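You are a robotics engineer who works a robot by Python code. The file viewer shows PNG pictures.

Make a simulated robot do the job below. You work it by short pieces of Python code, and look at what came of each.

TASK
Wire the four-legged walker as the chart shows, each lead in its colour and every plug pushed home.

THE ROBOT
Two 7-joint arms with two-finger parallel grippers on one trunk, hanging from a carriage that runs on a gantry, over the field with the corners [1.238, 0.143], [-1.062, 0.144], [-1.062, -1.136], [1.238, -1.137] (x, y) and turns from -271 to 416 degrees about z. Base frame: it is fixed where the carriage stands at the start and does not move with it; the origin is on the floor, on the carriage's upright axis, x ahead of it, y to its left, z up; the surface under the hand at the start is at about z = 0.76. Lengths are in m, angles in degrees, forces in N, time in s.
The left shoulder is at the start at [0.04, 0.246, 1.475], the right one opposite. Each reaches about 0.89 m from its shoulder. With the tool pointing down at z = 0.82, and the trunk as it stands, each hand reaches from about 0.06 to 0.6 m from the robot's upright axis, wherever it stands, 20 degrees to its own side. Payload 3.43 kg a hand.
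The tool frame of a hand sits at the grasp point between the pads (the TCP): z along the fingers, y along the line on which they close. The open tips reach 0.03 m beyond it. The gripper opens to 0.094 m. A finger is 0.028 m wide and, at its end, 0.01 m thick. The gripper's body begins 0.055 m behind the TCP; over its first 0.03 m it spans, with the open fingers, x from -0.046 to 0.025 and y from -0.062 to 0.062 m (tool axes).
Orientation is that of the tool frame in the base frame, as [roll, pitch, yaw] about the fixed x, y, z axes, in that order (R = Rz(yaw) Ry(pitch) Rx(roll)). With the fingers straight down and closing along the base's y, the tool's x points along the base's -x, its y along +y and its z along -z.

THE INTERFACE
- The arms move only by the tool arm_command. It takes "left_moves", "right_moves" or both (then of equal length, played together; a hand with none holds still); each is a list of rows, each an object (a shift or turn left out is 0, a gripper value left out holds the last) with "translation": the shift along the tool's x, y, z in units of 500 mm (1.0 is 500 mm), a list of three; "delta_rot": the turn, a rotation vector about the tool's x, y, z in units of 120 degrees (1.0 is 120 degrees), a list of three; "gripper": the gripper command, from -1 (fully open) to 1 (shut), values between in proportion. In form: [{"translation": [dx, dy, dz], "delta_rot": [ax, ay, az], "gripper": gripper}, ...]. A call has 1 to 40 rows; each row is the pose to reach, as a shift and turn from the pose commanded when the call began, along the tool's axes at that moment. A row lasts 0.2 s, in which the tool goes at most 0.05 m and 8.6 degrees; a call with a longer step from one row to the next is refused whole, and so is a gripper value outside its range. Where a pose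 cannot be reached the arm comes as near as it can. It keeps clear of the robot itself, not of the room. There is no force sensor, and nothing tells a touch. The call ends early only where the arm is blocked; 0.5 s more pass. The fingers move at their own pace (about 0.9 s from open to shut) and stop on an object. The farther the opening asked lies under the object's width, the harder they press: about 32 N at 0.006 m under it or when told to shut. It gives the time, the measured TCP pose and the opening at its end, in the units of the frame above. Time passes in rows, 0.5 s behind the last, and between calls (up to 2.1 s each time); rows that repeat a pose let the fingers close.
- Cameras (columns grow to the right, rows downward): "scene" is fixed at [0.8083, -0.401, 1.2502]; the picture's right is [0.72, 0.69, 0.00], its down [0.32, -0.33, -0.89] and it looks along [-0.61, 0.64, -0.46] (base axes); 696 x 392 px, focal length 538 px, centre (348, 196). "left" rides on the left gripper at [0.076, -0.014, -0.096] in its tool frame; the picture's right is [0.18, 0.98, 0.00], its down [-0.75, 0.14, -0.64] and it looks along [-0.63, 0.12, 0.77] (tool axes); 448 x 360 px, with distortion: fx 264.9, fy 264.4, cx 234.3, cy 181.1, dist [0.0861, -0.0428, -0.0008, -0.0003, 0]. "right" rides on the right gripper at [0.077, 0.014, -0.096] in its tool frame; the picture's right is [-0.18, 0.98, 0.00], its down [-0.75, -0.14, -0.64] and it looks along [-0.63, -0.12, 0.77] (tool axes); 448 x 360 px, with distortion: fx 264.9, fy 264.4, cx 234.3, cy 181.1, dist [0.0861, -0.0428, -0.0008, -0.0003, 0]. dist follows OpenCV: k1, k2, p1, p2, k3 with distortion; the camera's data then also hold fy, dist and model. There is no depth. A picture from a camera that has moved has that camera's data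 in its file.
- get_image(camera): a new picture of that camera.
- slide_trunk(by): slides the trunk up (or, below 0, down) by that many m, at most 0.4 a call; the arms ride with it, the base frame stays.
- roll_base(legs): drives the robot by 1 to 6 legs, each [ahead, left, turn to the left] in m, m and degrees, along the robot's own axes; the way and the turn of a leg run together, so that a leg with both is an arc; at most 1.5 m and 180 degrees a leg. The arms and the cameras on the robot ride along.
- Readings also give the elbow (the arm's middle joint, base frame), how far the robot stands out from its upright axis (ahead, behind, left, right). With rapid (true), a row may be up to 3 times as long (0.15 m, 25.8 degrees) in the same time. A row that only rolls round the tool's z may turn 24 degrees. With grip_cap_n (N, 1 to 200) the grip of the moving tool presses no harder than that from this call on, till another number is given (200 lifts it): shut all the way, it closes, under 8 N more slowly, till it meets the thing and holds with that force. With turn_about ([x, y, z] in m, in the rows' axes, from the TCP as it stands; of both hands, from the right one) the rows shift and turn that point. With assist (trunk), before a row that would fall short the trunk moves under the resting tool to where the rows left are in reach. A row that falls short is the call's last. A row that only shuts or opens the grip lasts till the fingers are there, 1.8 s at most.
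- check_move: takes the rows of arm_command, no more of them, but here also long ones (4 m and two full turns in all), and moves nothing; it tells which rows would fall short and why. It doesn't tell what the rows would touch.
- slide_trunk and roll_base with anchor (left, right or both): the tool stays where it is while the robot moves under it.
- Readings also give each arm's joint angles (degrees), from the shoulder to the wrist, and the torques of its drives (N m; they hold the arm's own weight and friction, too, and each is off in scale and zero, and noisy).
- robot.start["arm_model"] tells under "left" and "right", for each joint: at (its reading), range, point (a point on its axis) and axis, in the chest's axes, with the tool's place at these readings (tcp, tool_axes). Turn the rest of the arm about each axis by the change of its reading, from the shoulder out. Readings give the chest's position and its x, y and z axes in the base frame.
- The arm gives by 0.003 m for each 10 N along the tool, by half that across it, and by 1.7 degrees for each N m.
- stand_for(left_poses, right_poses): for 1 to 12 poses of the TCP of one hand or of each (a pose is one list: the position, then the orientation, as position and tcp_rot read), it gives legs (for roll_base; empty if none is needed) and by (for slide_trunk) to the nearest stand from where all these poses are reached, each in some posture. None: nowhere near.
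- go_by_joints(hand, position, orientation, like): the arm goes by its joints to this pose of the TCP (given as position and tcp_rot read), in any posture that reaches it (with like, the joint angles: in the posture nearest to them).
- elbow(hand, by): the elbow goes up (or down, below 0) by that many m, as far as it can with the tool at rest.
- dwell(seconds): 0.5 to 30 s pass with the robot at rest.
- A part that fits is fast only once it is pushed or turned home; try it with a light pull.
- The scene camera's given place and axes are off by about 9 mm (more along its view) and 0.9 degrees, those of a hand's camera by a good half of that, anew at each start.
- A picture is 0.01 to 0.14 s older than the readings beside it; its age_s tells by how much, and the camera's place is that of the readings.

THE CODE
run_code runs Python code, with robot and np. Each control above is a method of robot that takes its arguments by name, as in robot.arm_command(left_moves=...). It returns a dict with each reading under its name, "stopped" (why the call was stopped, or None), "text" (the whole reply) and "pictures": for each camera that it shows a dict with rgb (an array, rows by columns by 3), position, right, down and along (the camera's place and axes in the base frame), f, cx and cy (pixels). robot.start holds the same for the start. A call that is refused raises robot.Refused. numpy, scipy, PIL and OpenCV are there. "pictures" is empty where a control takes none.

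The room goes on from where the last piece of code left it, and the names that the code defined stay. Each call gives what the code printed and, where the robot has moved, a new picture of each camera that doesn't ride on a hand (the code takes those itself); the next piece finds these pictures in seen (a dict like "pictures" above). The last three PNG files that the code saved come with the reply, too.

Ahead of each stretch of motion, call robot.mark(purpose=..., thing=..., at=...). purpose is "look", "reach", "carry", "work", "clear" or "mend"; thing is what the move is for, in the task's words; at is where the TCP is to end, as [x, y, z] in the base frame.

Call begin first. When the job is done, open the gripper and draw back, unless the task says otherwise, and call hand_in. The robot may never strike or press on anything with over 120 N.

Request:
begin()

```text
The code runs in /workdir/runs/start0.
t: 0.0
left_position: [0.2808, 0.3673, 1.0074]
left_tcp_rot: [180.0, 0.0, 179.9]
left_opening: 0.0941
left_joint angles: [-19.9, -4.7, 20.3, 123.3, 11.5, -103.2, -31.8]
left_joint torques: [2.22, 2.84, 0.33, 8.31, -0.19, 0.01, 0.15]
left_elbow: [-0.0468, 0.2274, 1.1489]
right_position: [0.4951, 0.0131, 1.0818]
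right_tcp_rot: [180.0, 0.0, 179.9]
right_opening: 0.094
right_joint angles: [22.7, -11.3, -29.5, 84.3, 5.8, -109.5, 25.9]
right_joint torques: [16.54, -7.56, 0.69, 8.08, 0.06, 0.1, 0.26]
right_elbow: [0.1939, -0.1678, 1.1815]
trunk travel left (down, up): [-0.708, 0.073]
robot x, y, heading: [0.0006, 0.0015, 0.1]
stands out: [0.546, 0.12, 0.429, 0.314]
chest position: [-0.0001, 0.0002, 1.4746]
chest axes: [[1.0, 0.0, 0.0], [0.0, 1.0, 0.0], [0.0, 0.0, 1.0]]
at 0 s; pictures: scene
```

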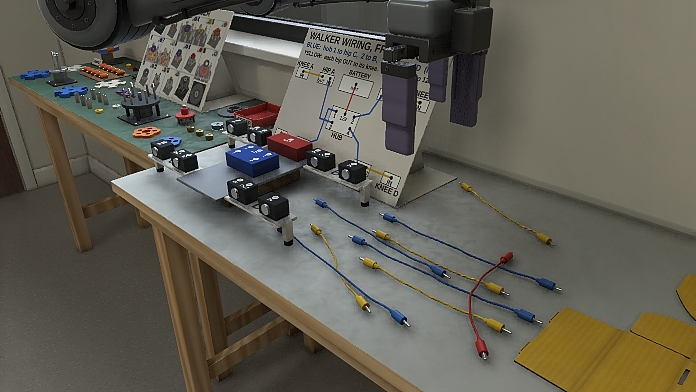

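```python
import numpy as np, cv2
from PIL import Image
print({k:v for k,v in robot.start.items() if k not in('pictures',)})
def save(p,name,scale=2,crop=None):
    im=p['rgb']
    if crop: im=im[crop[1]:crop[3],crop[0]:crop[2]]
    im=cv2.resize(im,None,fx=scale,fy=scale,interpolation=cv2.INTER_CUBIC)
    Image.fromarray(im).save(name)
P={}
for c in ['scene','left','right']:
    r=robot.get_image(camera=c); P[c]=r['pictures'][c]
    print(c,{k:v for k,v in P[c].items() if k!='rgb'})
    save(P[c],c+'.png',2 if c=='scene' else 2.5)
```

```text
{'stopped': None, 'text': 't: 0.0\nleft_position: [0.2808, 0.3673, 1.0074]\nleft_tcp_rot: [180.0, 0.0, 179.9]\nleft_opening: 0.0941\nleft_joint angles: [-19.9, -4.7, 20.3, 123.3, 11.5, -103.2, -31.8]\nleft_joint torques: [2.22, 2.84, 0.33, 8.31, -0.19, 0.01, 0.15]\nleft_elbow: [-0.0468, 0.2274, 1.1489]\nright_position: [0.4951, 0.0131, 1.0818]\nright_tcp_rot: [180.0, 0.0, 179.9]\nright_opening: 0.094\nright_joint angles: [22.7, -11.3, -29.5, 84.3, 5.8, -109.5, 25.9]\nright_joint torques: [16.54, -7.56, 0.69, 8.08, 0.06, 0.1, 0.26]\nright_elbow: [0.1939, -0.1678, 1.1815]\ntrunk travel left (down, up): [-0.708, 0.073]\nrobot x, y, heading: [0.0006, 0.0015, 0.1]\nstands out: [0.546, 0.12, 0.429, 0.314]\nchest position: [-0.0001, 0.0002, 1.4746]\nchest axes: [[1.0, 0.0, 0.0], [0.0, 1.0, 0.0], [0.0, 0.0, 1.0]]', 't': 0.0, 'left_position': [0.2808, 0.3673, 1.0074], 'left_tcp_rot': [180.0, 0.0, 179.9], 'left_opening': 0.0941, 'left_joint angles': [-19.9, -4.7, 20.3, 123.3, 11.5, -103.2, -31.8], 'left_joint torques': [2.22, 2.84, 0.33, 8.31, -0.19, 0.01, 0.15], 'left_elbow': [-0.0468, 0.2274, 1.1489], 'right_position': [0.4951, 0.0131, 1.0818], 'right_tcp_rot': [180.0, 0.0, 179.9], 'right_opening': 0.094, 'right_joint angles': [22.7, -11.3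, -29.5, 84.3, 5.8, -109.5, 25.9], 'right_joint torques': [16.54, -7.56, 0.69, 8.08, 0.06, 0.1, 0.26], 'right_elbow': [0.1939, -0.1678, 1.1815], 'trunk travel left (down, up)': [-0.708, 0.073], 'robot x, y, heading': [0.0006, 0.0015, 0.1], 'stands out': [0.546, 0.12, 0.429, 0.314], 'chest position': [-0.0001, 0.0002, 1.4746], 'chest axes': [[1.0, 0.0, 0.0], [0.0, 1.0, 0.0], [0.0, 0.0, 1.0]], 'arm_model': {'left': {'at': [-19.91, -4.71, 20.26, 123.27, 11.45, -103.25, -31.77], 'range': [[-66.0, 170.0], [-23.0, 147.0], [-147.0, 147.0], [2.0, 144.0], [-84.0, 84.0], [-115.0, 115.0], [-172.0, 172.0]], 'point': [[0.04, 0.1732, 0.0], [0.04, 0.2462, 0.0], [0.0055, 0.2378, -0.0952], [-0.0477, 0.2292, -0.3283], [0.2176, 0.3273, -0.2951], [0.2822, 0.3674, -0.2772], [0.2822, 0.3674, -0.3322]], 'axis': [[0.0, -1.0, 0.0], [0.9402, 0.0, -0.3405], [0.3393, 0.082, 0.9371], [0.3517, -0.935, -0.0455], [-0.1949, -0.1207, 0.9734], [0.5265, -0.8502, 0.0], [0.0, 0.0, 1.0]], 'slides': [False, False, False, False, False, False, False], 'tcp': [0.2822, 0.3674, -0.4672], 'tool_axes': [[-1.0, 0.0, 0.0], [0.0, 1.0, 0.0], [0.0, 0.0, -1.0]]}, 'right': {'at': [22.73, -11.26, -29.52, 84.29, 5.79, -109.53, 25.9], 'range': [[-66.0, 170.0], [-23.0, 147.0], [-147.0, 147.0], [2.0, 144.0], [-84.0, 84.0], [-115.0, 115.0], [-172.0, 172.0]], 'point': [[0.04, -0.1732, 0.0], [0.04, -0.2462, 0.0], [0.0785, -0.2263, -0.0919], [0.1923, -0.1649, -0.2932], [0.428, -0.0188, -0.2284], [0.4942, 0.0134, -0.2023], [0.4942, 0.0134, -0.2573]], 'axis': [[0.0, -1.0, 0.0], [-0.9223, 0.0, -0.3864], [0.379, 0.1952, -0.9046], [0.5201, -0.8534, 0.0337], [0.301, 0.1462, -0.9424], [0.4368, -0.8995, 0.0], [0.0002, 0.0001, -1.0]], 'slides': [False, False, False, False, False, False, False], 'tcp': [0.4943, 0.0134, -0.3923], 'tool_axes':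 [[-1.0, 0.0, -0.0002], [0.0, 1.0, 0.0001], [0.0002, 0.0001, -1.0]]}}}
scene {'position': array([ 0.8083, -0.401 ,  1.2502]), 'right': array([0.7233, 0.6905, 0.    ]), 'down': array([ 0.3179, -0.333 , -0.8877]), 'along': array([-0.613 ,  0.6421, -0.4604]), 'f': 538.5, 'cx': 348.0, 'cy': 196.0, 'age_s': 0.087}
left {'position': array([0.2068, 0.3529, 1.105 ]), 'right': array([-0.1834,  0.983 , -0.002 ]), 'down': array([0.7536, 0.142 , 0.6418]), 'along': array([ 0.6312,  0.1162, -0.7669]), 'f': 264.9, 'cx': 234.3, 'cy': 181.1, 'fy': 264.4, 'dist': array([ 0.0861, -0.0428, -0.0008, -0.0003,  0.    ]), 'model': 'radial', 'age_s': 0.069}
right {'position': array([0.4179, 0.0295, 1.1788]), 'right': array([ 1.848e-01,  9.828e-01, -5.000e-04]), 'down': array([ 0.7531, -0.1413,  0.6426]), 'along': array([ 0.6315, -0.1191, -0.7662]), 'f': 264.9, 'cx': 234.3, 'cy': 181.1, 'fy': 264.4, 'dist': array([ 0.0861, -0.0428, -0.0008, -0.0003,  0.    ]), 'model': 'radial', 'age_s': 0.071}
at 0 s; pictures: scene.png, left.png, right.png
```

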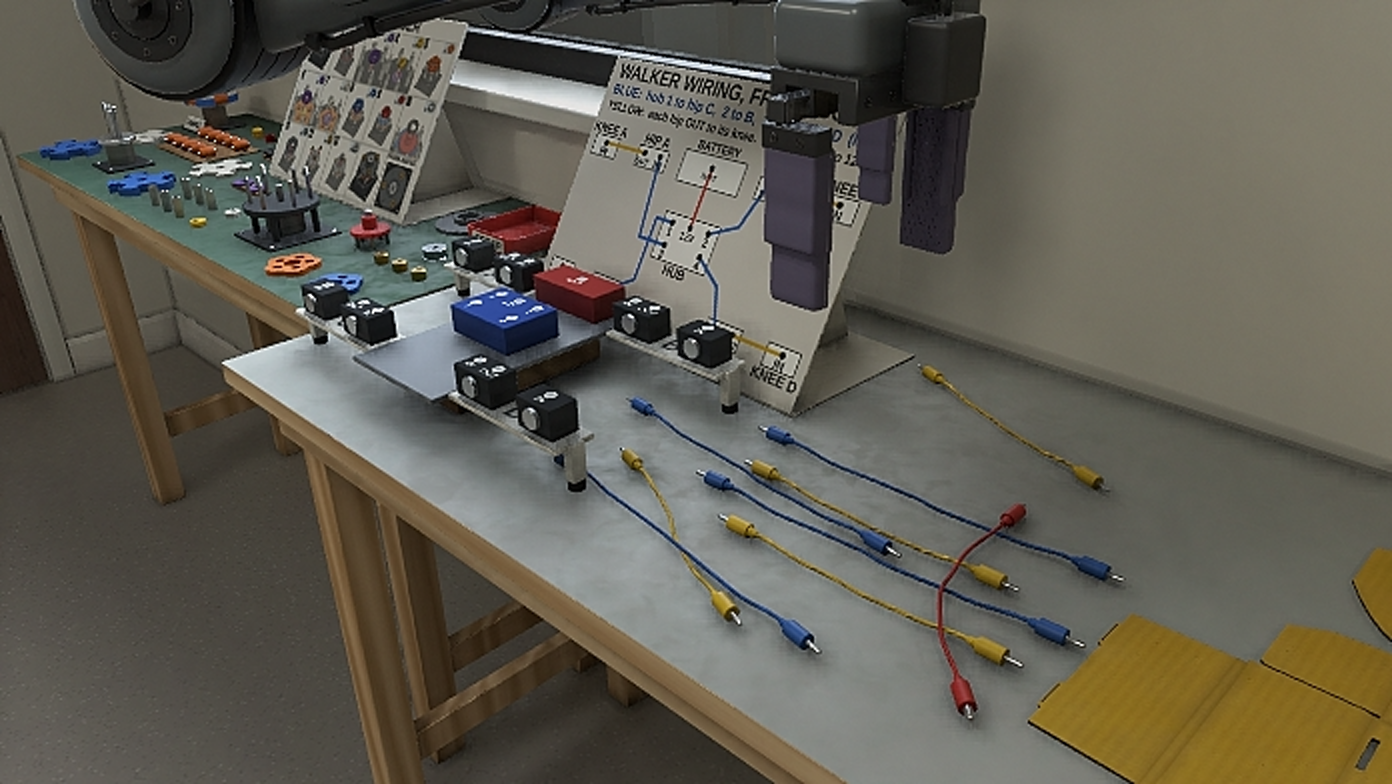

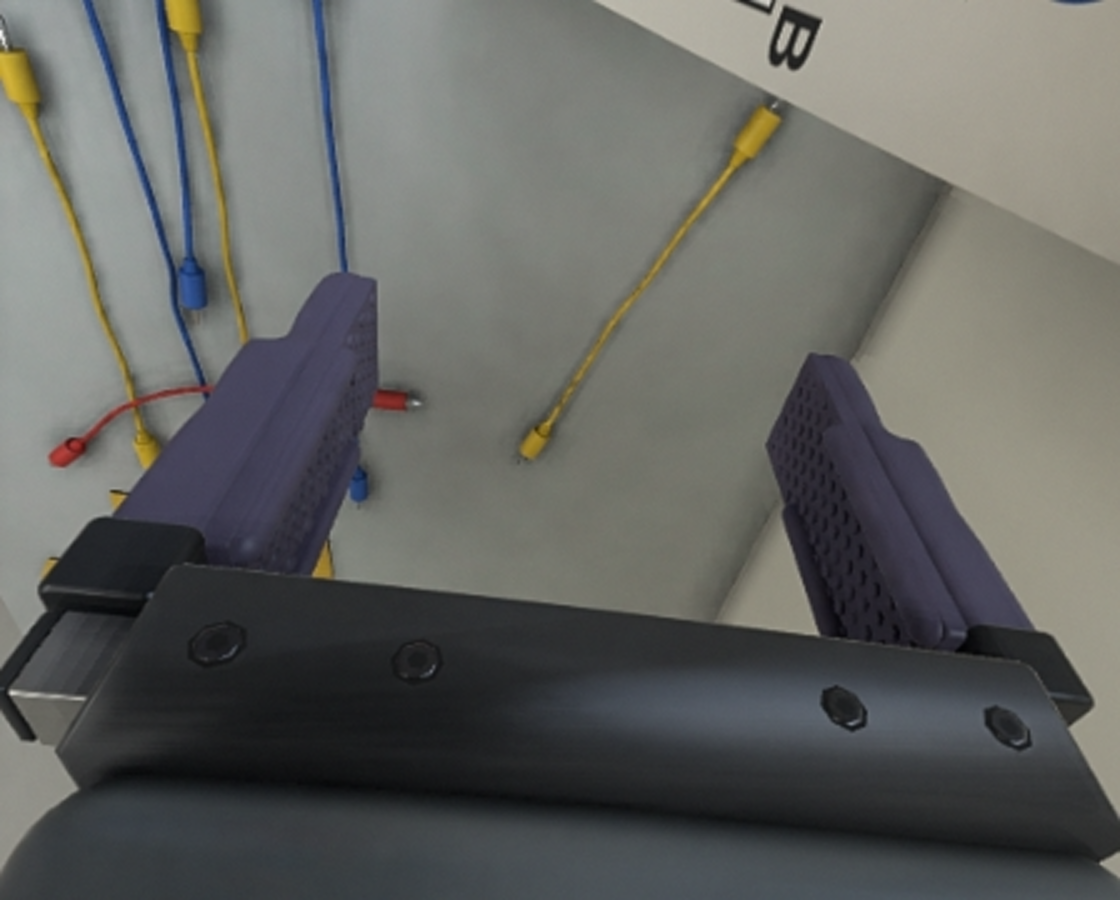

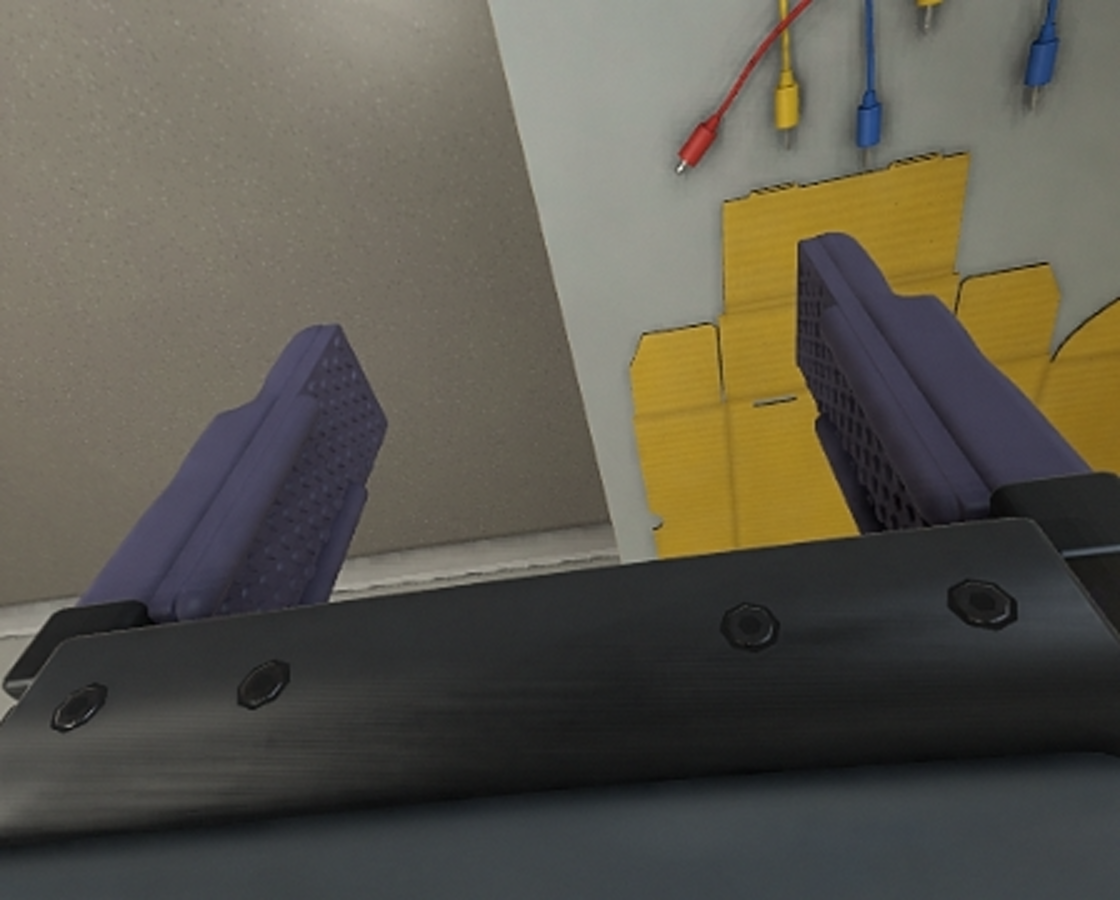

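```python
def ray(p,u,v):
    if 'dist' in p and p.get('dist') is not None:
        K=np.array([[p['f'],0,p['cx']],[0,p['fy'],p['cy']],[0,0,1]])
        x,y=cv2.undistortPoints(np.array([[[u,v]]],float),K,np.array(p['dist'],float))[0,0]
    else:
        x=(u-p['cx'])/p['f'];y=(v-p['cy'])/p['f']
    d=np.array(p['along'])+x*np.array(p['right'])+y*np.array(p['down'])
    return np.array(p['position']),d/np.linalg.norm(d)
def onz(p,u,v,z):
    o,d=ray(p,u,v); return o+d*(z-o[2])/d[2]
def proj(p,X):
    X=np.atleast_2d(np.array(X,float))-p['position']
    R=np.array([p['right'],p['down'],p['along']])
    c=X@R.T
    x=c[:,0]/c[:,2];y=c[:,1]/c[:,2]
    if 'dist' in p and p.get('dist') is not None:
        k1,k2,p1,p2,k3=p['dist'];r2=x*x+y*y;s=1+k1*r2+k2*r2*r2+k3*r2**3
        xd=x*s+2*p1*x*y+p2*(r2+2*x*x);yd=y*s+p1*(r2+2*y*y)+2*p2*x*y
        return np.c_[p['f']*xd+p['cx'],p['fy']*yd+p['cy']]
    return np.c_[p['f']*x+p['cx'],p['f']*y+p['cy']]
def ortho(p,x0,x1,y0,y1,z,res=0.001):
    xs=np.arange(x0,x1,res);ys=np.arange(y1,y0,-res)
    X,Y=np.meshgrid(xs,ys)
    uv=proj(p,np.c_[X.ravel(),Y.ravel(),np.full(X.size,z)]).astype(np.float32)
    im=cv2.remap(p['rgb'],uv[:,0].reshape(X.shape),uv[:,1].reshape(X.shape),cv2.INTER_CUBIC)
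    return im
def grid(im,x0,x1,y0,y1,res,step=0.1):
    im=im.copy()
    for x in np.arange(np.ceil(x0/step)*step,x1,step):
        c=int(round((x-x0)/res)); cv2.line(im,(c,0),(c,8),(255,255,0),1); cv2.putText(im,'%.2f'%x,(c-15,20),0,0.4,(255,255,0),1)
        for y in np.arange(np.ceil(y0/step)*step,y1,step):
            cv2.drawMarker(im,(c,int(round((y1-y)/res))),(255,255,255),cv2.MARKER_CROSS,6,1)
    for y in np.arange(np.ceil(y0/step)*step,y1,step):
        r=int(round((y1-y)/res)); cv2.putText(im,'%.2f'%y,(2,r+4),0,0.4,(255,255,0),1)
    return im
b=(-0.5,0.7,-0.15,0.7)
Image.fromarray(grid(ortho(P['scene'],*b,0.765),*b,0.001)).save('o.png')
save(P['scene'],'a.png',5,(250,20,470,220))
save(P['scene'],'b.png',5,(130,100,400,260))
```

```text
at 0 s; pictures: o.png, a.png, b.png
```

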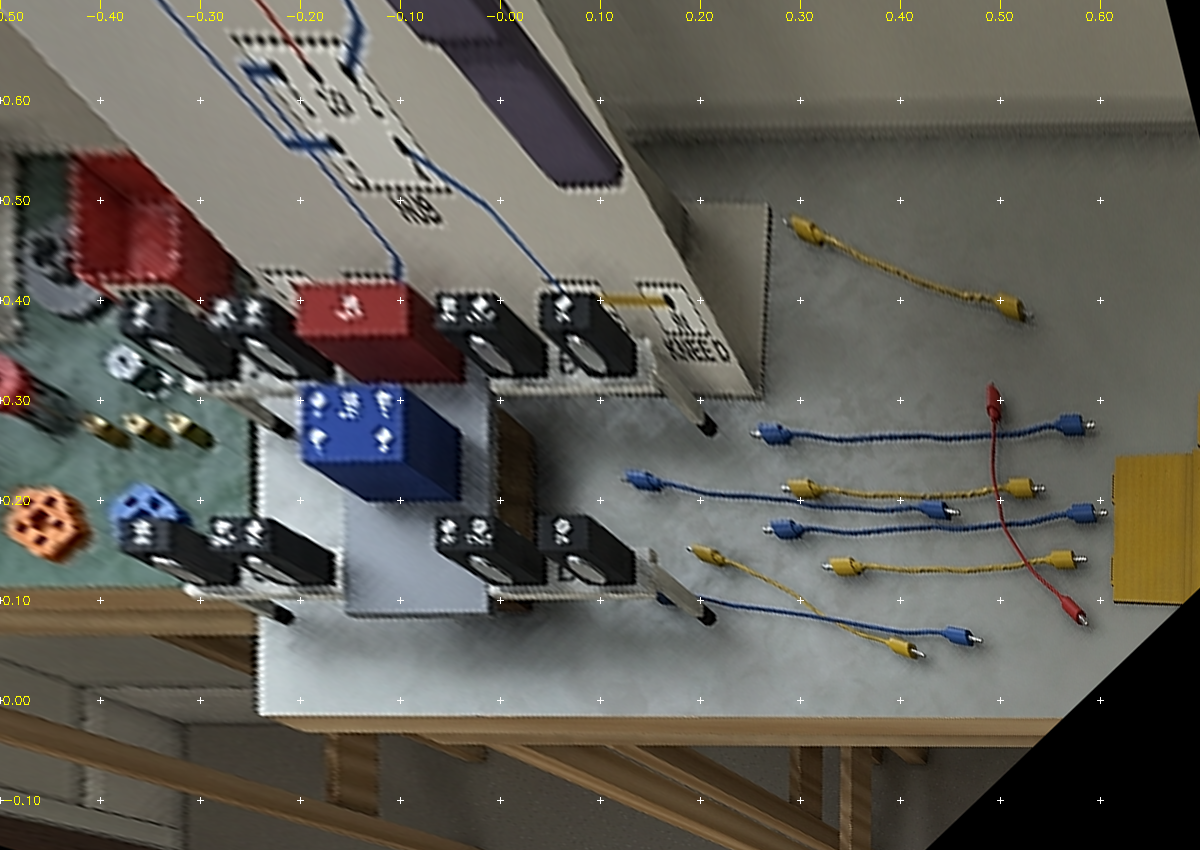

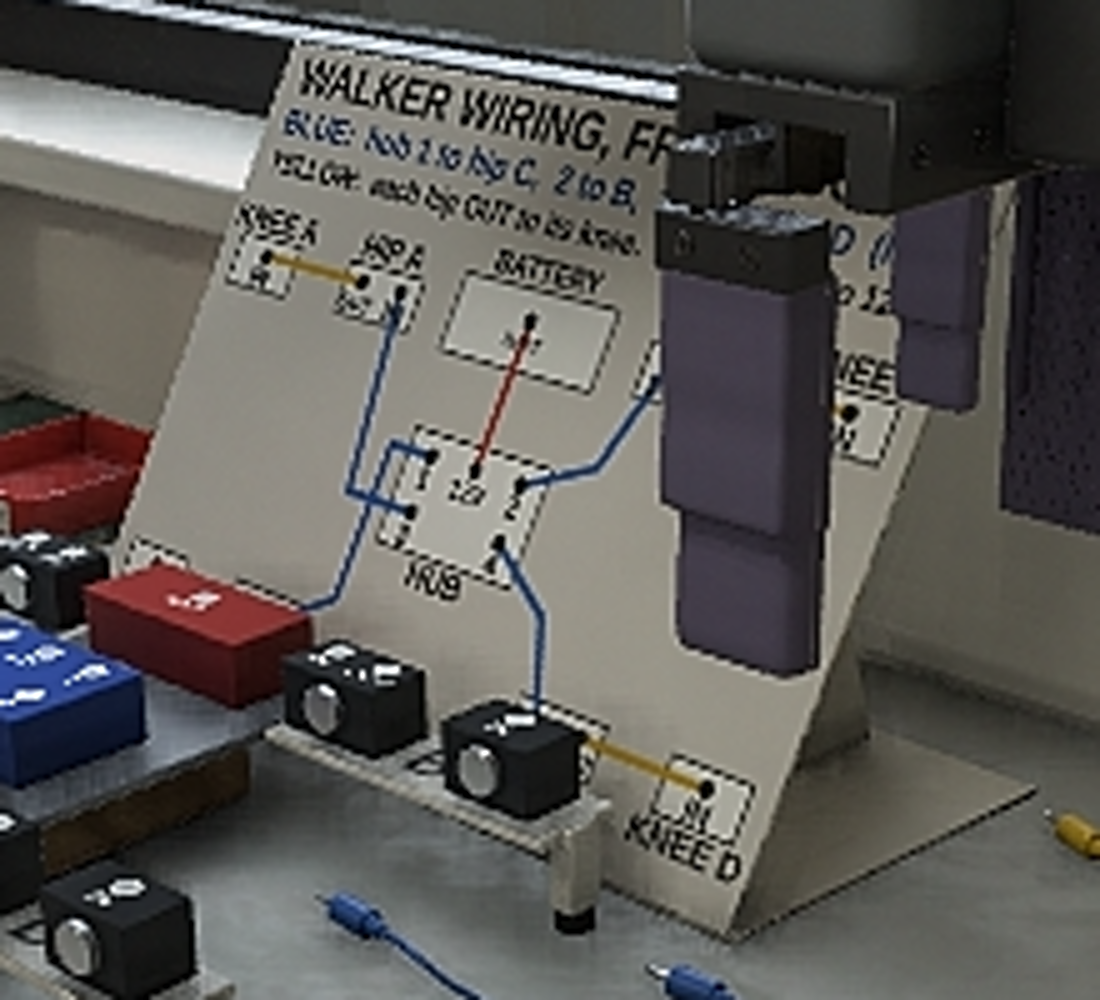

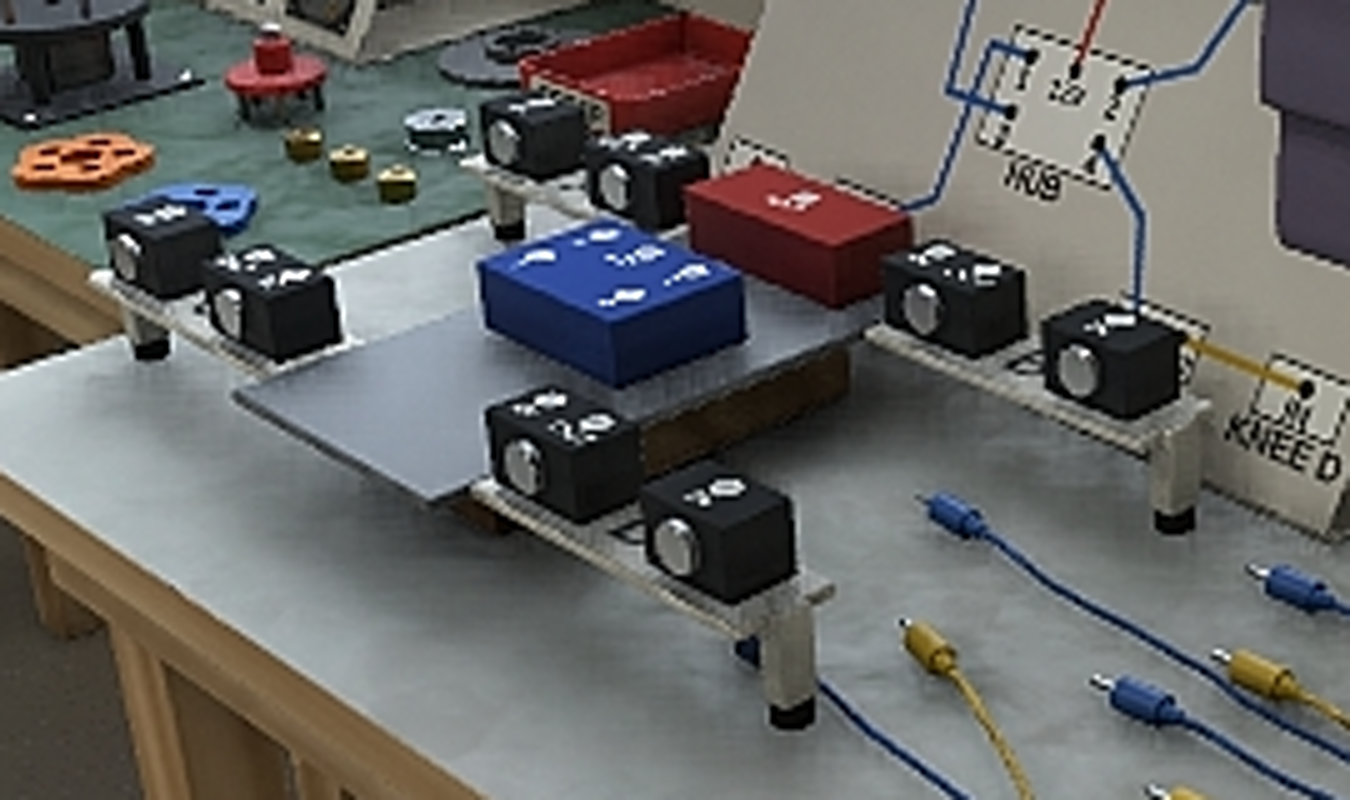

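```python
b=(0.15,0.65,0.05,0.55)
Image.fromarray(grid(ortho(P['left'],*b,0.767,0.0005),*b,0.0005,0.05)).save('o.png')
b=(0.45,0.7,0.03,0.33)
Image.fromarray(grid(ortho(P['right'],*b,0.767,0.0003),*b,0.0003,0.05)).save('o2.png')
save(P['scene'],'a.png',5,(370,0,520,170))
```

```text
at 0 s; pictures: o.png, o2.png, a.png
```

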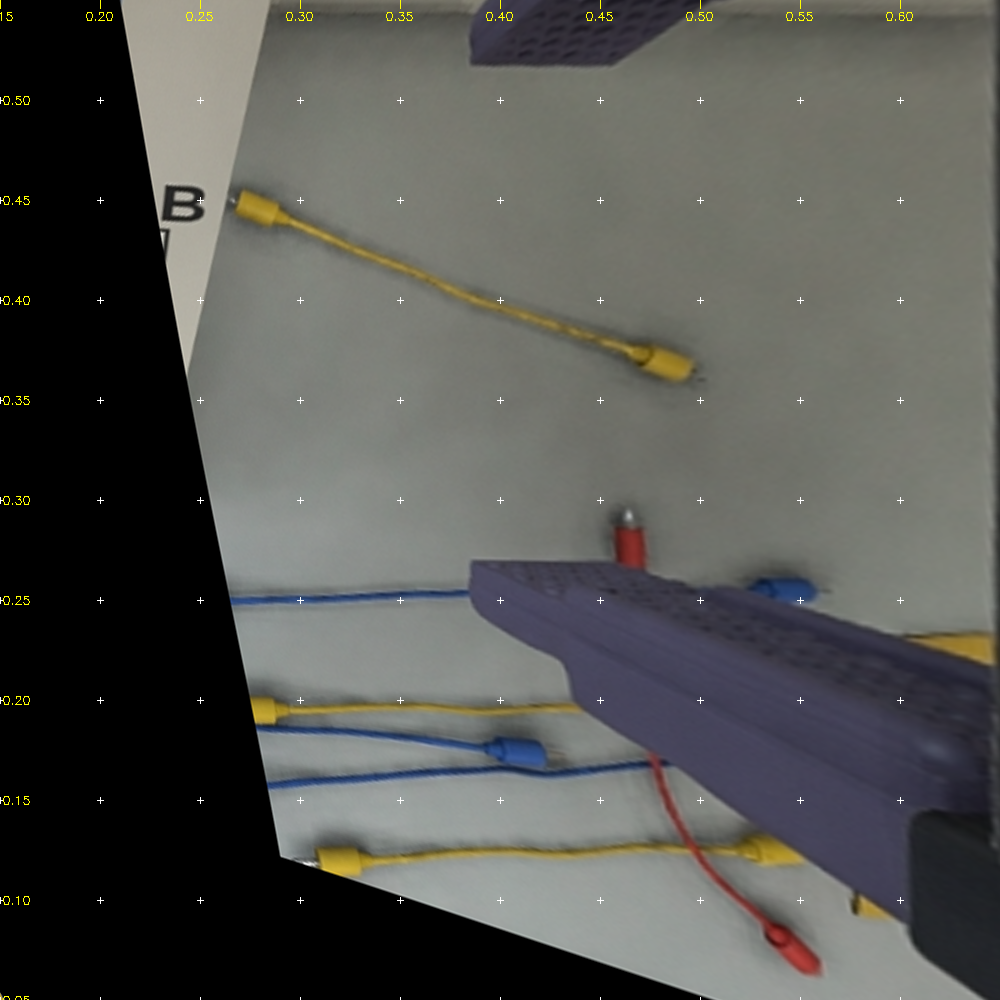

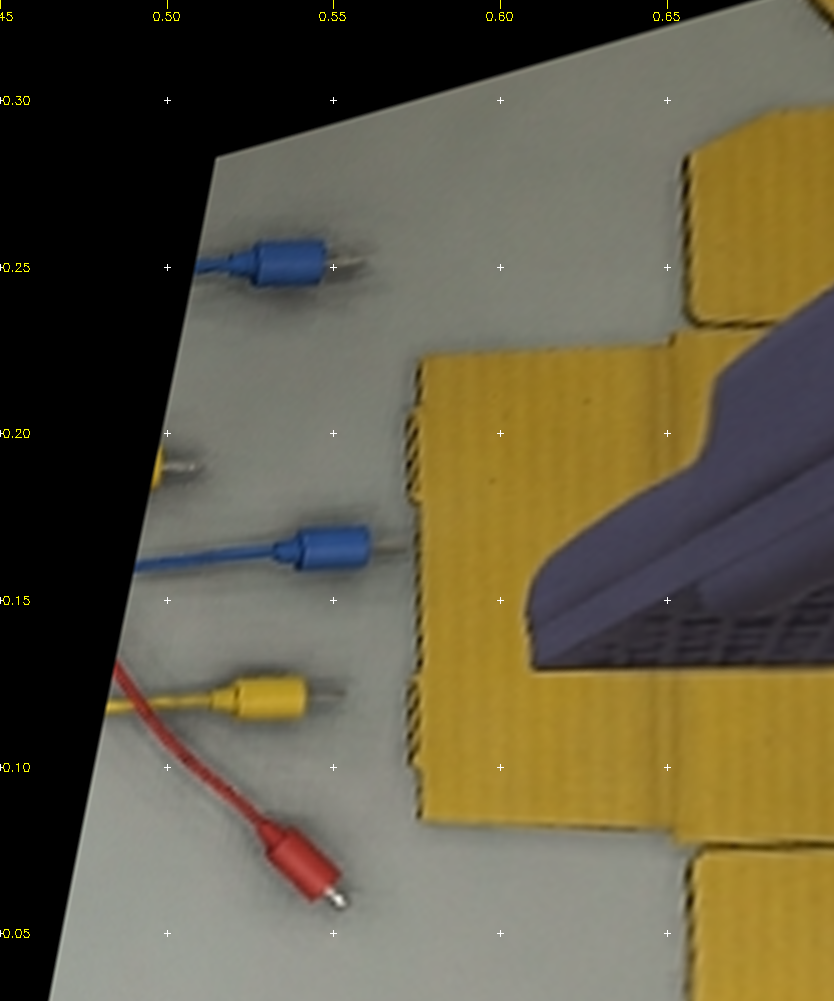

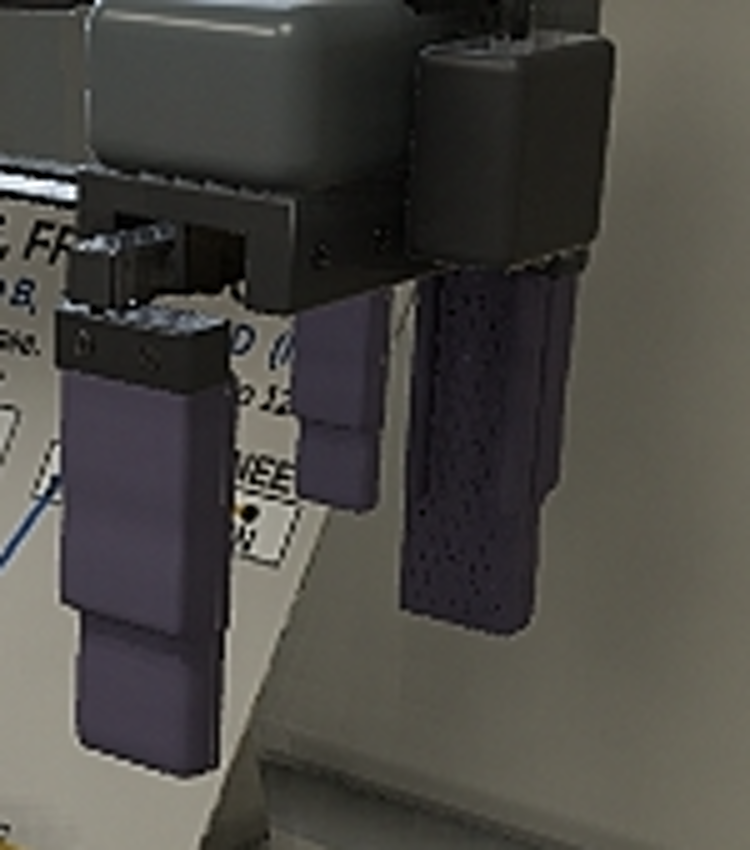

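```python
import time
from scipy.spatial.transform import Rotation as Ro
from scipy.optimize import least_squares
AM=robot.start['arm_model']
def fk(h,q):
    m=AM[h];R=np.eye(3);t=np.zeros(3);pts=[]
    for i in range(7):
        p=np.array(m['point'][i]);a=np.array(m['axis'][i]);a=a/np.linalg.norm(a)
        pts.append(R@p+t)
        Ri=Ro.from_rotvec(a*np.radians(q[i]-m['at'][i])).as_matrix()
        t=R@(p-Ri@p)+t;R=R@Ri
    return R@np.array(m['tcp'])+t,R@np.array(m['tool_axes']).T,np.array(pts)
def Rz(d): return Ro.from_euler('z',d,degrees=True).as_matrix()
def ik(h,pos,R,base,q0=None):
    # base=(x,y,z chest,heading)
    B=Rz(base[3]);p=B.T@(np.array(pos)-np.array(base[:3]));Rl=B.T@R
    rg=np.array(AM[h]['range']);mid=rg.mean(1);half=(rg[:,1]-rg[:,0])/2
    if q0 is None:q0=np.array(AM[h]['at'])
    def f(q):
        t,Rr,_=fk(h,q)
        return np.r_[(t-p)*100,Ro.from_matrix(Rr@Rl.T).as_rotvec()*20,0.15*((q-mid)/half)**3]
    s=least_squares(f,np.clip(q0,rg[:,0]+1,rg[:,1]-1),bounds=(rg[:,0],rg[:,1]))
    t,Rr,pts=fk(h,s.x)
    return s.x,np.linalg.norm(s.fun[:6]),np.min(np.minimum(s.x-rg[:,0],rg[:,1]-s.x)),pts@B.T+np.array(base[:3])
ALPHA=30
def Rgrip(pin,side,al=ALPHA):
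    # pin: unit pin direction, side: direction (perp to pin) on which the hand body lies
    pin=np.array(pin,float);pin/=np.linalg.norm(pin);side=np.array(side,float);side-=pin*(side@pin);side/=np.linalg.norm(side)
    a=np.radians(al);z=np.cos(a)*pin-np.sin(a)*side;x=np.sin(a)*pin+np.cos(a)*side
    return np.c_[x,np.cross(z,x),z]
def dirv(d): return np.array([np.cos(np.radians(d)),np.sin(np.radians(d)),0])
def Rpick(az): return Rgrip(dirv(az),[0,0,1])
def Rins(az): return Rgrip([0,0,-1],dirv(az))
for cz in [1.3,1.38]:
  for by in [-0.22,-0.3]:
    print('cz',cz,'by',by)
    for nm,h,pos,R,bx in [('red','right',[.463,.25,.79],Rpick(90),.35),('Rplug','right',[.51,.12,.79],Rpick(0),.2),('Rplug','right',[.51,.12,.79],Rpick(0),.35),('farY','right',[.46,.37,.79],Rpick(-20),.2),('Lplug','left',[.28,.16,.79],Rpick(180),.55),
        ('insR','right',[.05,.2,.89],Rins(0),0),('insR','right',[.05,.2,.89],Rins(-45),0),('insR','right',[.05,.2,.89],Rins(-90),0),('insR','right',[.16,.06,.89],Rins(0),0),('insL','left',[.09,.06,.89],Rins(180),0),('insL','left',[.09,.24,.89],Rins(225),0)]:
        q,e,mg,pts=ik(h,pos,R,(bx,by,cz,90));print(nm,bx,np.round(q),round(e,2),round(mg),np.round(pts[3],2))
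```

```text
cz 1.3 by -0.22
red 0.35 [-18.  -9. -16.  97.  18. -18. 169.] 0.0 3 [ 0.54 -0.26  0.97]
Rplug 0.2 [  18.   38.  -68.   97.    0. -115.  -36.] 2.64 0 [ 0.63 -0.08  1.03]
Rplug 0.35 [  22.   20.  -74.   86.    0. -115.  -32.] 6.37 0 [ 0.68 -0.05  1.  ]
farY 0.2 [ 53.  -7. -55.  10.   0. -95. -45.] 3.29 8 [0.38 0.1  1.11]
Lplug 0.55 [  23.   30.  -69.   88.    0. -115.  -38.] 2.99 0 [ 0.16 -0.05  1.02]
insR 0 [   3.  -15.  -14.  105.   48. -111. -122.] 0.0 4 [ 0.15 -0.13  0.98]
insR 0 [-12. -17. -17. 117.  26. -84. -62.] 0.0 6 [ 0.14 -0.22  0.98]
insR 0 [ 16.  23. -58. 116.  12. -89.  49.] 0.0 26 [ 0.36 -0.08  1.  ]
insR 0 [ -22.  -23.    5.  132.   24. -115. -125.] 0.24 0 [ 0.12 -0.27  1.  ]
insL 0 [-16. -13. -42. 115.  45. -95. -98.] 0.0 10 [-0.15 -0.25  0.98]
insL 0 [ 56.  14. -81.  93. -56. -44.  99.] 0.0 28 [-0.3   0.1   1.12]
cz 1.3 by -0.3
red 0.35 [ -5. -12. -11.  85.  16. -19. 168.] 0.0 4 [ 0.52 -0.26  0.97]
Rplug 0.2 [  27.   30.  -67.   82.   -0. -115.  -43.] 0.84 0 [ 0.59 -0.11  1.03]
Rplug 0.35 [  31.   10.  -72.   66.   -0. -115.  -38.] 3.72 0 [ 0.62 -0.08  1.01]
farY 0.2 [ 56.  -6. -55.  10.   0. -87. -48.] 8.09 8 [0.39 0.03 1.13]
Lplug 0.55 [  32.   21.  -68.   71.    0. -115.  -44.] 0.44 0 [ 0.21 -0.08  1.03]
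insR 0 [  16.  -20.   -4.   89.   45. -107. -124.] 0.0 3 [ 0.13 -0.14  1.  ]
insR 0 [  7. -15.   3.  99. -59. -82.  11.] 0.0 8 [ 0.16 -0.19  0.98]
insR 0 [ 17.  14. -41. 103. -18. -85.  60.] 0.0 30 [ 0.31 -0.14  0.99]
insR 0 [  -8.  -23.   10.  120.   19. -115. -120.] 0.55 0 [ 0.12 -0.27  0.98]
insL 0 [  -5.  -21.  -32.  104.   46.  -98. -105.] 0.0 2 [-0.11 -0.26  0.99]
insL 0 [ 58.  10. -77.  77. -53. -36.  88.] 0.0 31 [-0.27  0.03  1.13]
cz 1.38 by -0.22
red 0.35 [-14. -13.  -7.  80.  11.  -5. 168.] 0.0 4 [ 0.51 -0.23  1.05]
Rplug 0.2 [  19.   28.  -71.   77.   -4. -111.  -29.] 0.0 4 [ 0.58 -0.07  1.09]
Rplug 0.35 [  23.    8.  -76.   62.   -0. -115.  -28.] 1.05 0 [ 0.61 -0.04  1.07]
farY 0.2 [ 48.  -6. -55.  10.   0. -85. -41.] 6.71 8 [0.39 0.08 1.17]
Lplug 0.55 [  24.   20.  -71.   68.   -4. -111.  -31.] 0.0 4 [ 0.22 -0.04  1.08]
insR 0 [  7. -23.  21.  86. -84. -86. -24.] 2.07 0 [ 0.12 -0.11  1.07]
insR 0 [ 27.  34. -62. 104. -41. -46.  66.] 0.0 40 [ 0.41 -0.03  1.12]
insR 0 [ 12.  21. -62. 104.  28. -76.  37.] 0.0 39 [ 0.34 -0.1   1.06]
insR 0 [ -19.  -16.    1.  117.   55. -108. -151.] 0.0 7 [ 0.15 -0.26  1.06]
insL 0 [ 40.  21. -85. 103. -49. -35.  54.] 0.0 35 [-0.34  0.03  1.13]
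insL 0 [ 36.  12. -67.  84. -40. -51.  66.] 0.0 35 [-0.29  0.03  1.11]
cz 1.38 by -0.3
red 0.35 [ -1. -16.  -1.  67.   9.  -5. 166.] 0.0 6 [ 0.5  -0.23  1.05]
Rplug 0.2 [  27.   21.  -68.   62.   -8. -105.  -32.] 0.0 10 [ 0.54 -0.1   1.09]
Rplug 0.35 [  31.   -0.  -72.   44.   -5. -109.  -31.] 0.0 6 [ 0.57 -0.08  1.09]
farY 0.2 [ 51.  -5. -55.  10.   0. -77. -44.] 11.3 8 [0.39 0.01 1.18]
Lplug 0.55 [  35.    8.  -63.   41.  -38. -101.   -8.] 0.0 14 [ 0.28 -0.06  1.11]
insR 0 [ 21. -23.  29.  70. -68. -92. -41.] 0.01 0 [ 0.13 -0.12  1.09]
insR 0 [ 39.  30. -66.  90. -44. -37.  67.] 0.0 40 [ 0.39 -0.06  1.15]
insR 0 [ 24.  20. -55.  92. -21. -72.  77.] 0.0 43 [ 0.34 -0.11  1.09]
insR 0 [  -6.  -17.    6.  107.   48. -108. -145.] 0.0 6 [ 0.15 -0.26  1.05]
insL 0 [ 49.  18. -86.  92. -50. -24.  53.] 0.0 34 [-0.32 -0.01  1.16]
insL 0 [ 45.   7. -69.  67. -41. -39.  65.] 0.0 30 [-0.26 -0.01  1.15]
at 0 s; pictures: none, as the robot has not moved
```

```python
LOG=[];PICS=[]
def brief(r):
    global ST
    ST=r
    for h in('left','right'):
        print(h,r[h+'_position'],r[h+'_tcp_rot'],r[h+'_opening'],'q',r[h+'_joint angles'],'elb',r[h+'_elbow'])
    print('base',r['robot x, y, heading'],r['chest position'],'t',r['t'],'stopped',r['stopped'])
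ST=robot.start
def pose(h,r=None):
    r=r or ST
    return np.array(r[h+'_position']),Ro.from_euler('xyz',r[h+'_tcp_rot'],degrees=True).as_matrix()
def snap(c):
    r=robot.get_image(camera=c);p=dict(r['pictures'][c]);p['cam']=c
    src=r if 'left_position' in r else ST
    p['poses']={h:pose(h,src) for h in('left','right')};p['open']={h:src[h+'_opening'] for h in('left','right')}
    p['id']=len(PICS);PICS.append(p);return p
for c in P:
    p=dict(P[c]);p['cam']=c;p['poses']={h:pose(h) for h in('left','right')};p['open']={h:.094 for h in('left','right')};p['id']=len(PICS);PICS.append(p)
robot.mark(purpose='reach',thing='the leads on the bench',at=[0.337,0.255,1.08])
r=robot.roll_base(legs=[[0.2,-0.2,0],[0.086,-0.149,90]]);brief(r)
print(robot.get_image(camera='left').keys())
pl=snap('left');pr=snap('right');ps=snap('scene')
save(pl,'left.png',2.5);save(pr,'right.png',2);save(ps,'scene.png',2)
```

```text
left [-0.0226, 0.0407, 1.0078] [-180.0, 0.0, -90.2] 0.0941 q [-19.9, -4.7, 20.3, 123.3, 11.5, -103.2, -31.8] elb [0.1145, -0.2861, 1.1457]
right [0.3333, 0.2523, 1.0821] [-179.9, 0.1, -90.2] 0.094 q [22.7, -11.2, -29.5, 84.3, 5.8, -109.5, 25.9] elb [0.51, -0.0506, 1.184]
base [0.3464, -0.2406, 89.9] [0.3434, -0.2417, 1.4734] t 5.8 stopped None
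dict_keys(['stopped', 'text', 'taken', 'pictures'])
at 6 s; pictures: scene, left.png, right.png, scene.png
```

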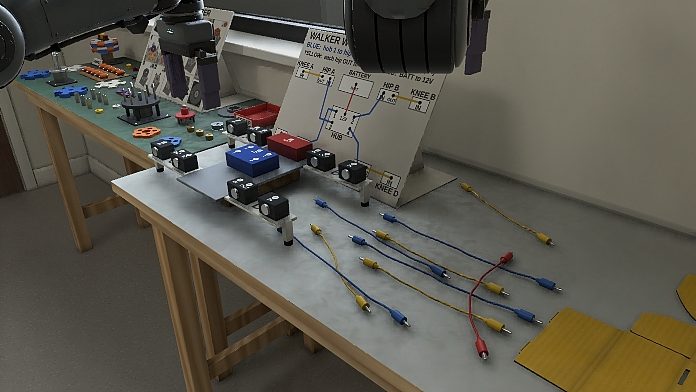

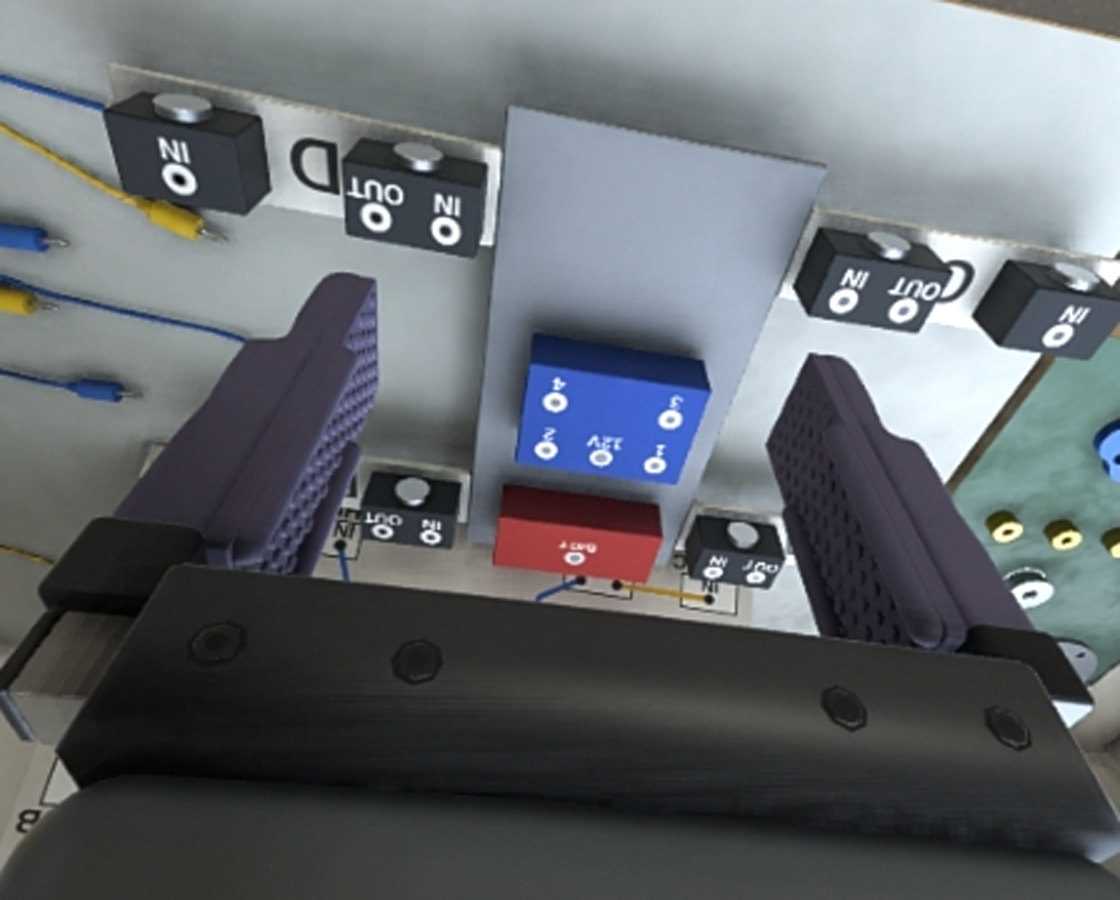

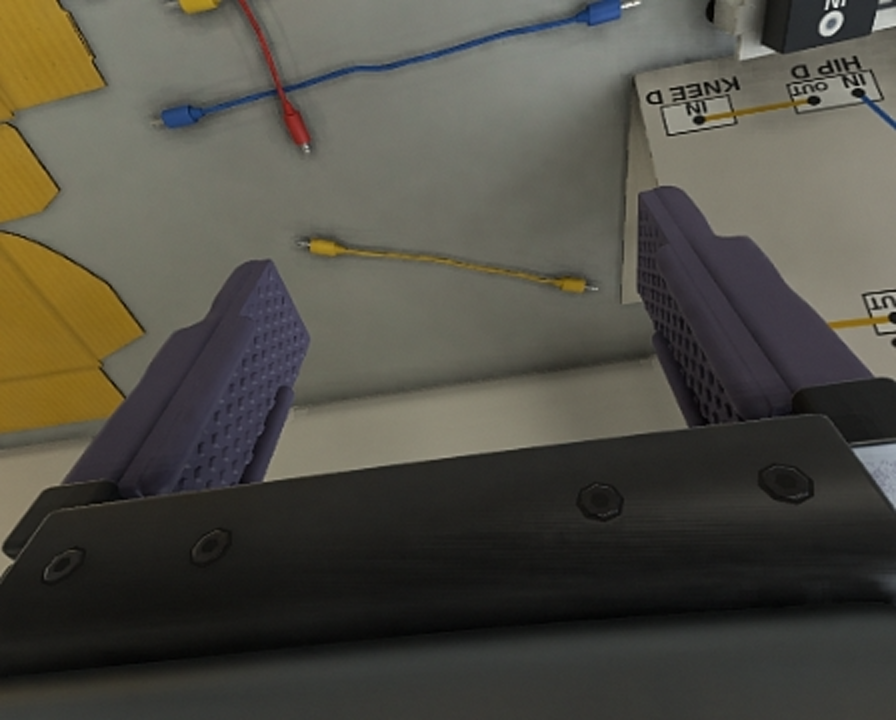

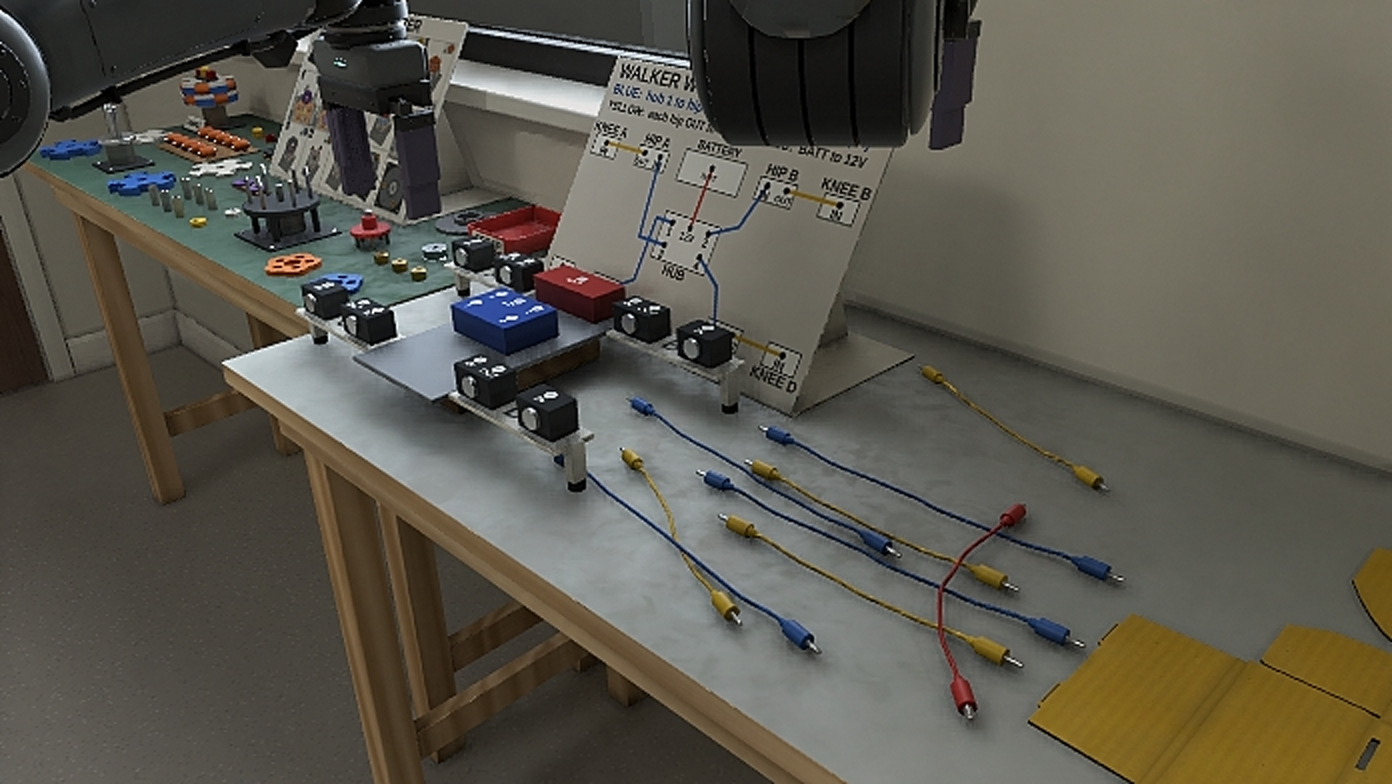

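```python
r=robot.get_image(camera='left');print(r['text']);print(r['taken'])
def zoom(p,crop,s,name=None,pts=None,step=10,gain=1.0):
    x0,y0,x1,y1=[int(c) for c in crop]
    M=np.array([[s,0,-(x0-0.5)*s-0.5],[0,s,-(y0-0.5)*s-0.5]])
    im=cv2.warpAffine(p['rgb'],M,(int((x1-x0)*s),int((y1-y0)*s)),flags=cv2.INTER_CUBIC)
    if gain!=1: im=(255*(im/255.)**(1/gain)).astype(np.uint8)
    im=np.ascontiguousarray(im)
    for x in range(int(np.ceil(x0/step))*step,x1,step):
        c=int(x*s+M[0,2]);cv2.line(im,(c,0),(c,6),(255,255,0),1);cv2.putText(im,str(x),(c-11,17),0,0.35,(255,255,0),1)
    for y in range(int(np.ceil(y0/step))*step,y1,step):
        c=int(y*s+M[1,2]);cv2.line(im,(0,c),(6,c),(255,255,0),1);cv2.putText(im,str(y),(8,c+4),0,0.35,(255,255,0),1)
    if pts is not None:
        for q in pts: cv2.drawMarker(im,(int(round(q[0]*s+M[0,2])),int(round(q[1]*s+M[1,2]))),(0,255,0),cv2.MARKER_CROSS,7,1)
    if name: Image.fromarray(im).save(name)
    return im
zoom(pl,(30,20,230,120),6,'a.png')
zoom(pl,(135,125,325,245),6,'b.png')
zoom(ps,(145,112,375,250),6,'c.png')
```

```text
taken
at 6 s; pictures: a.png, b.png, c.png
```

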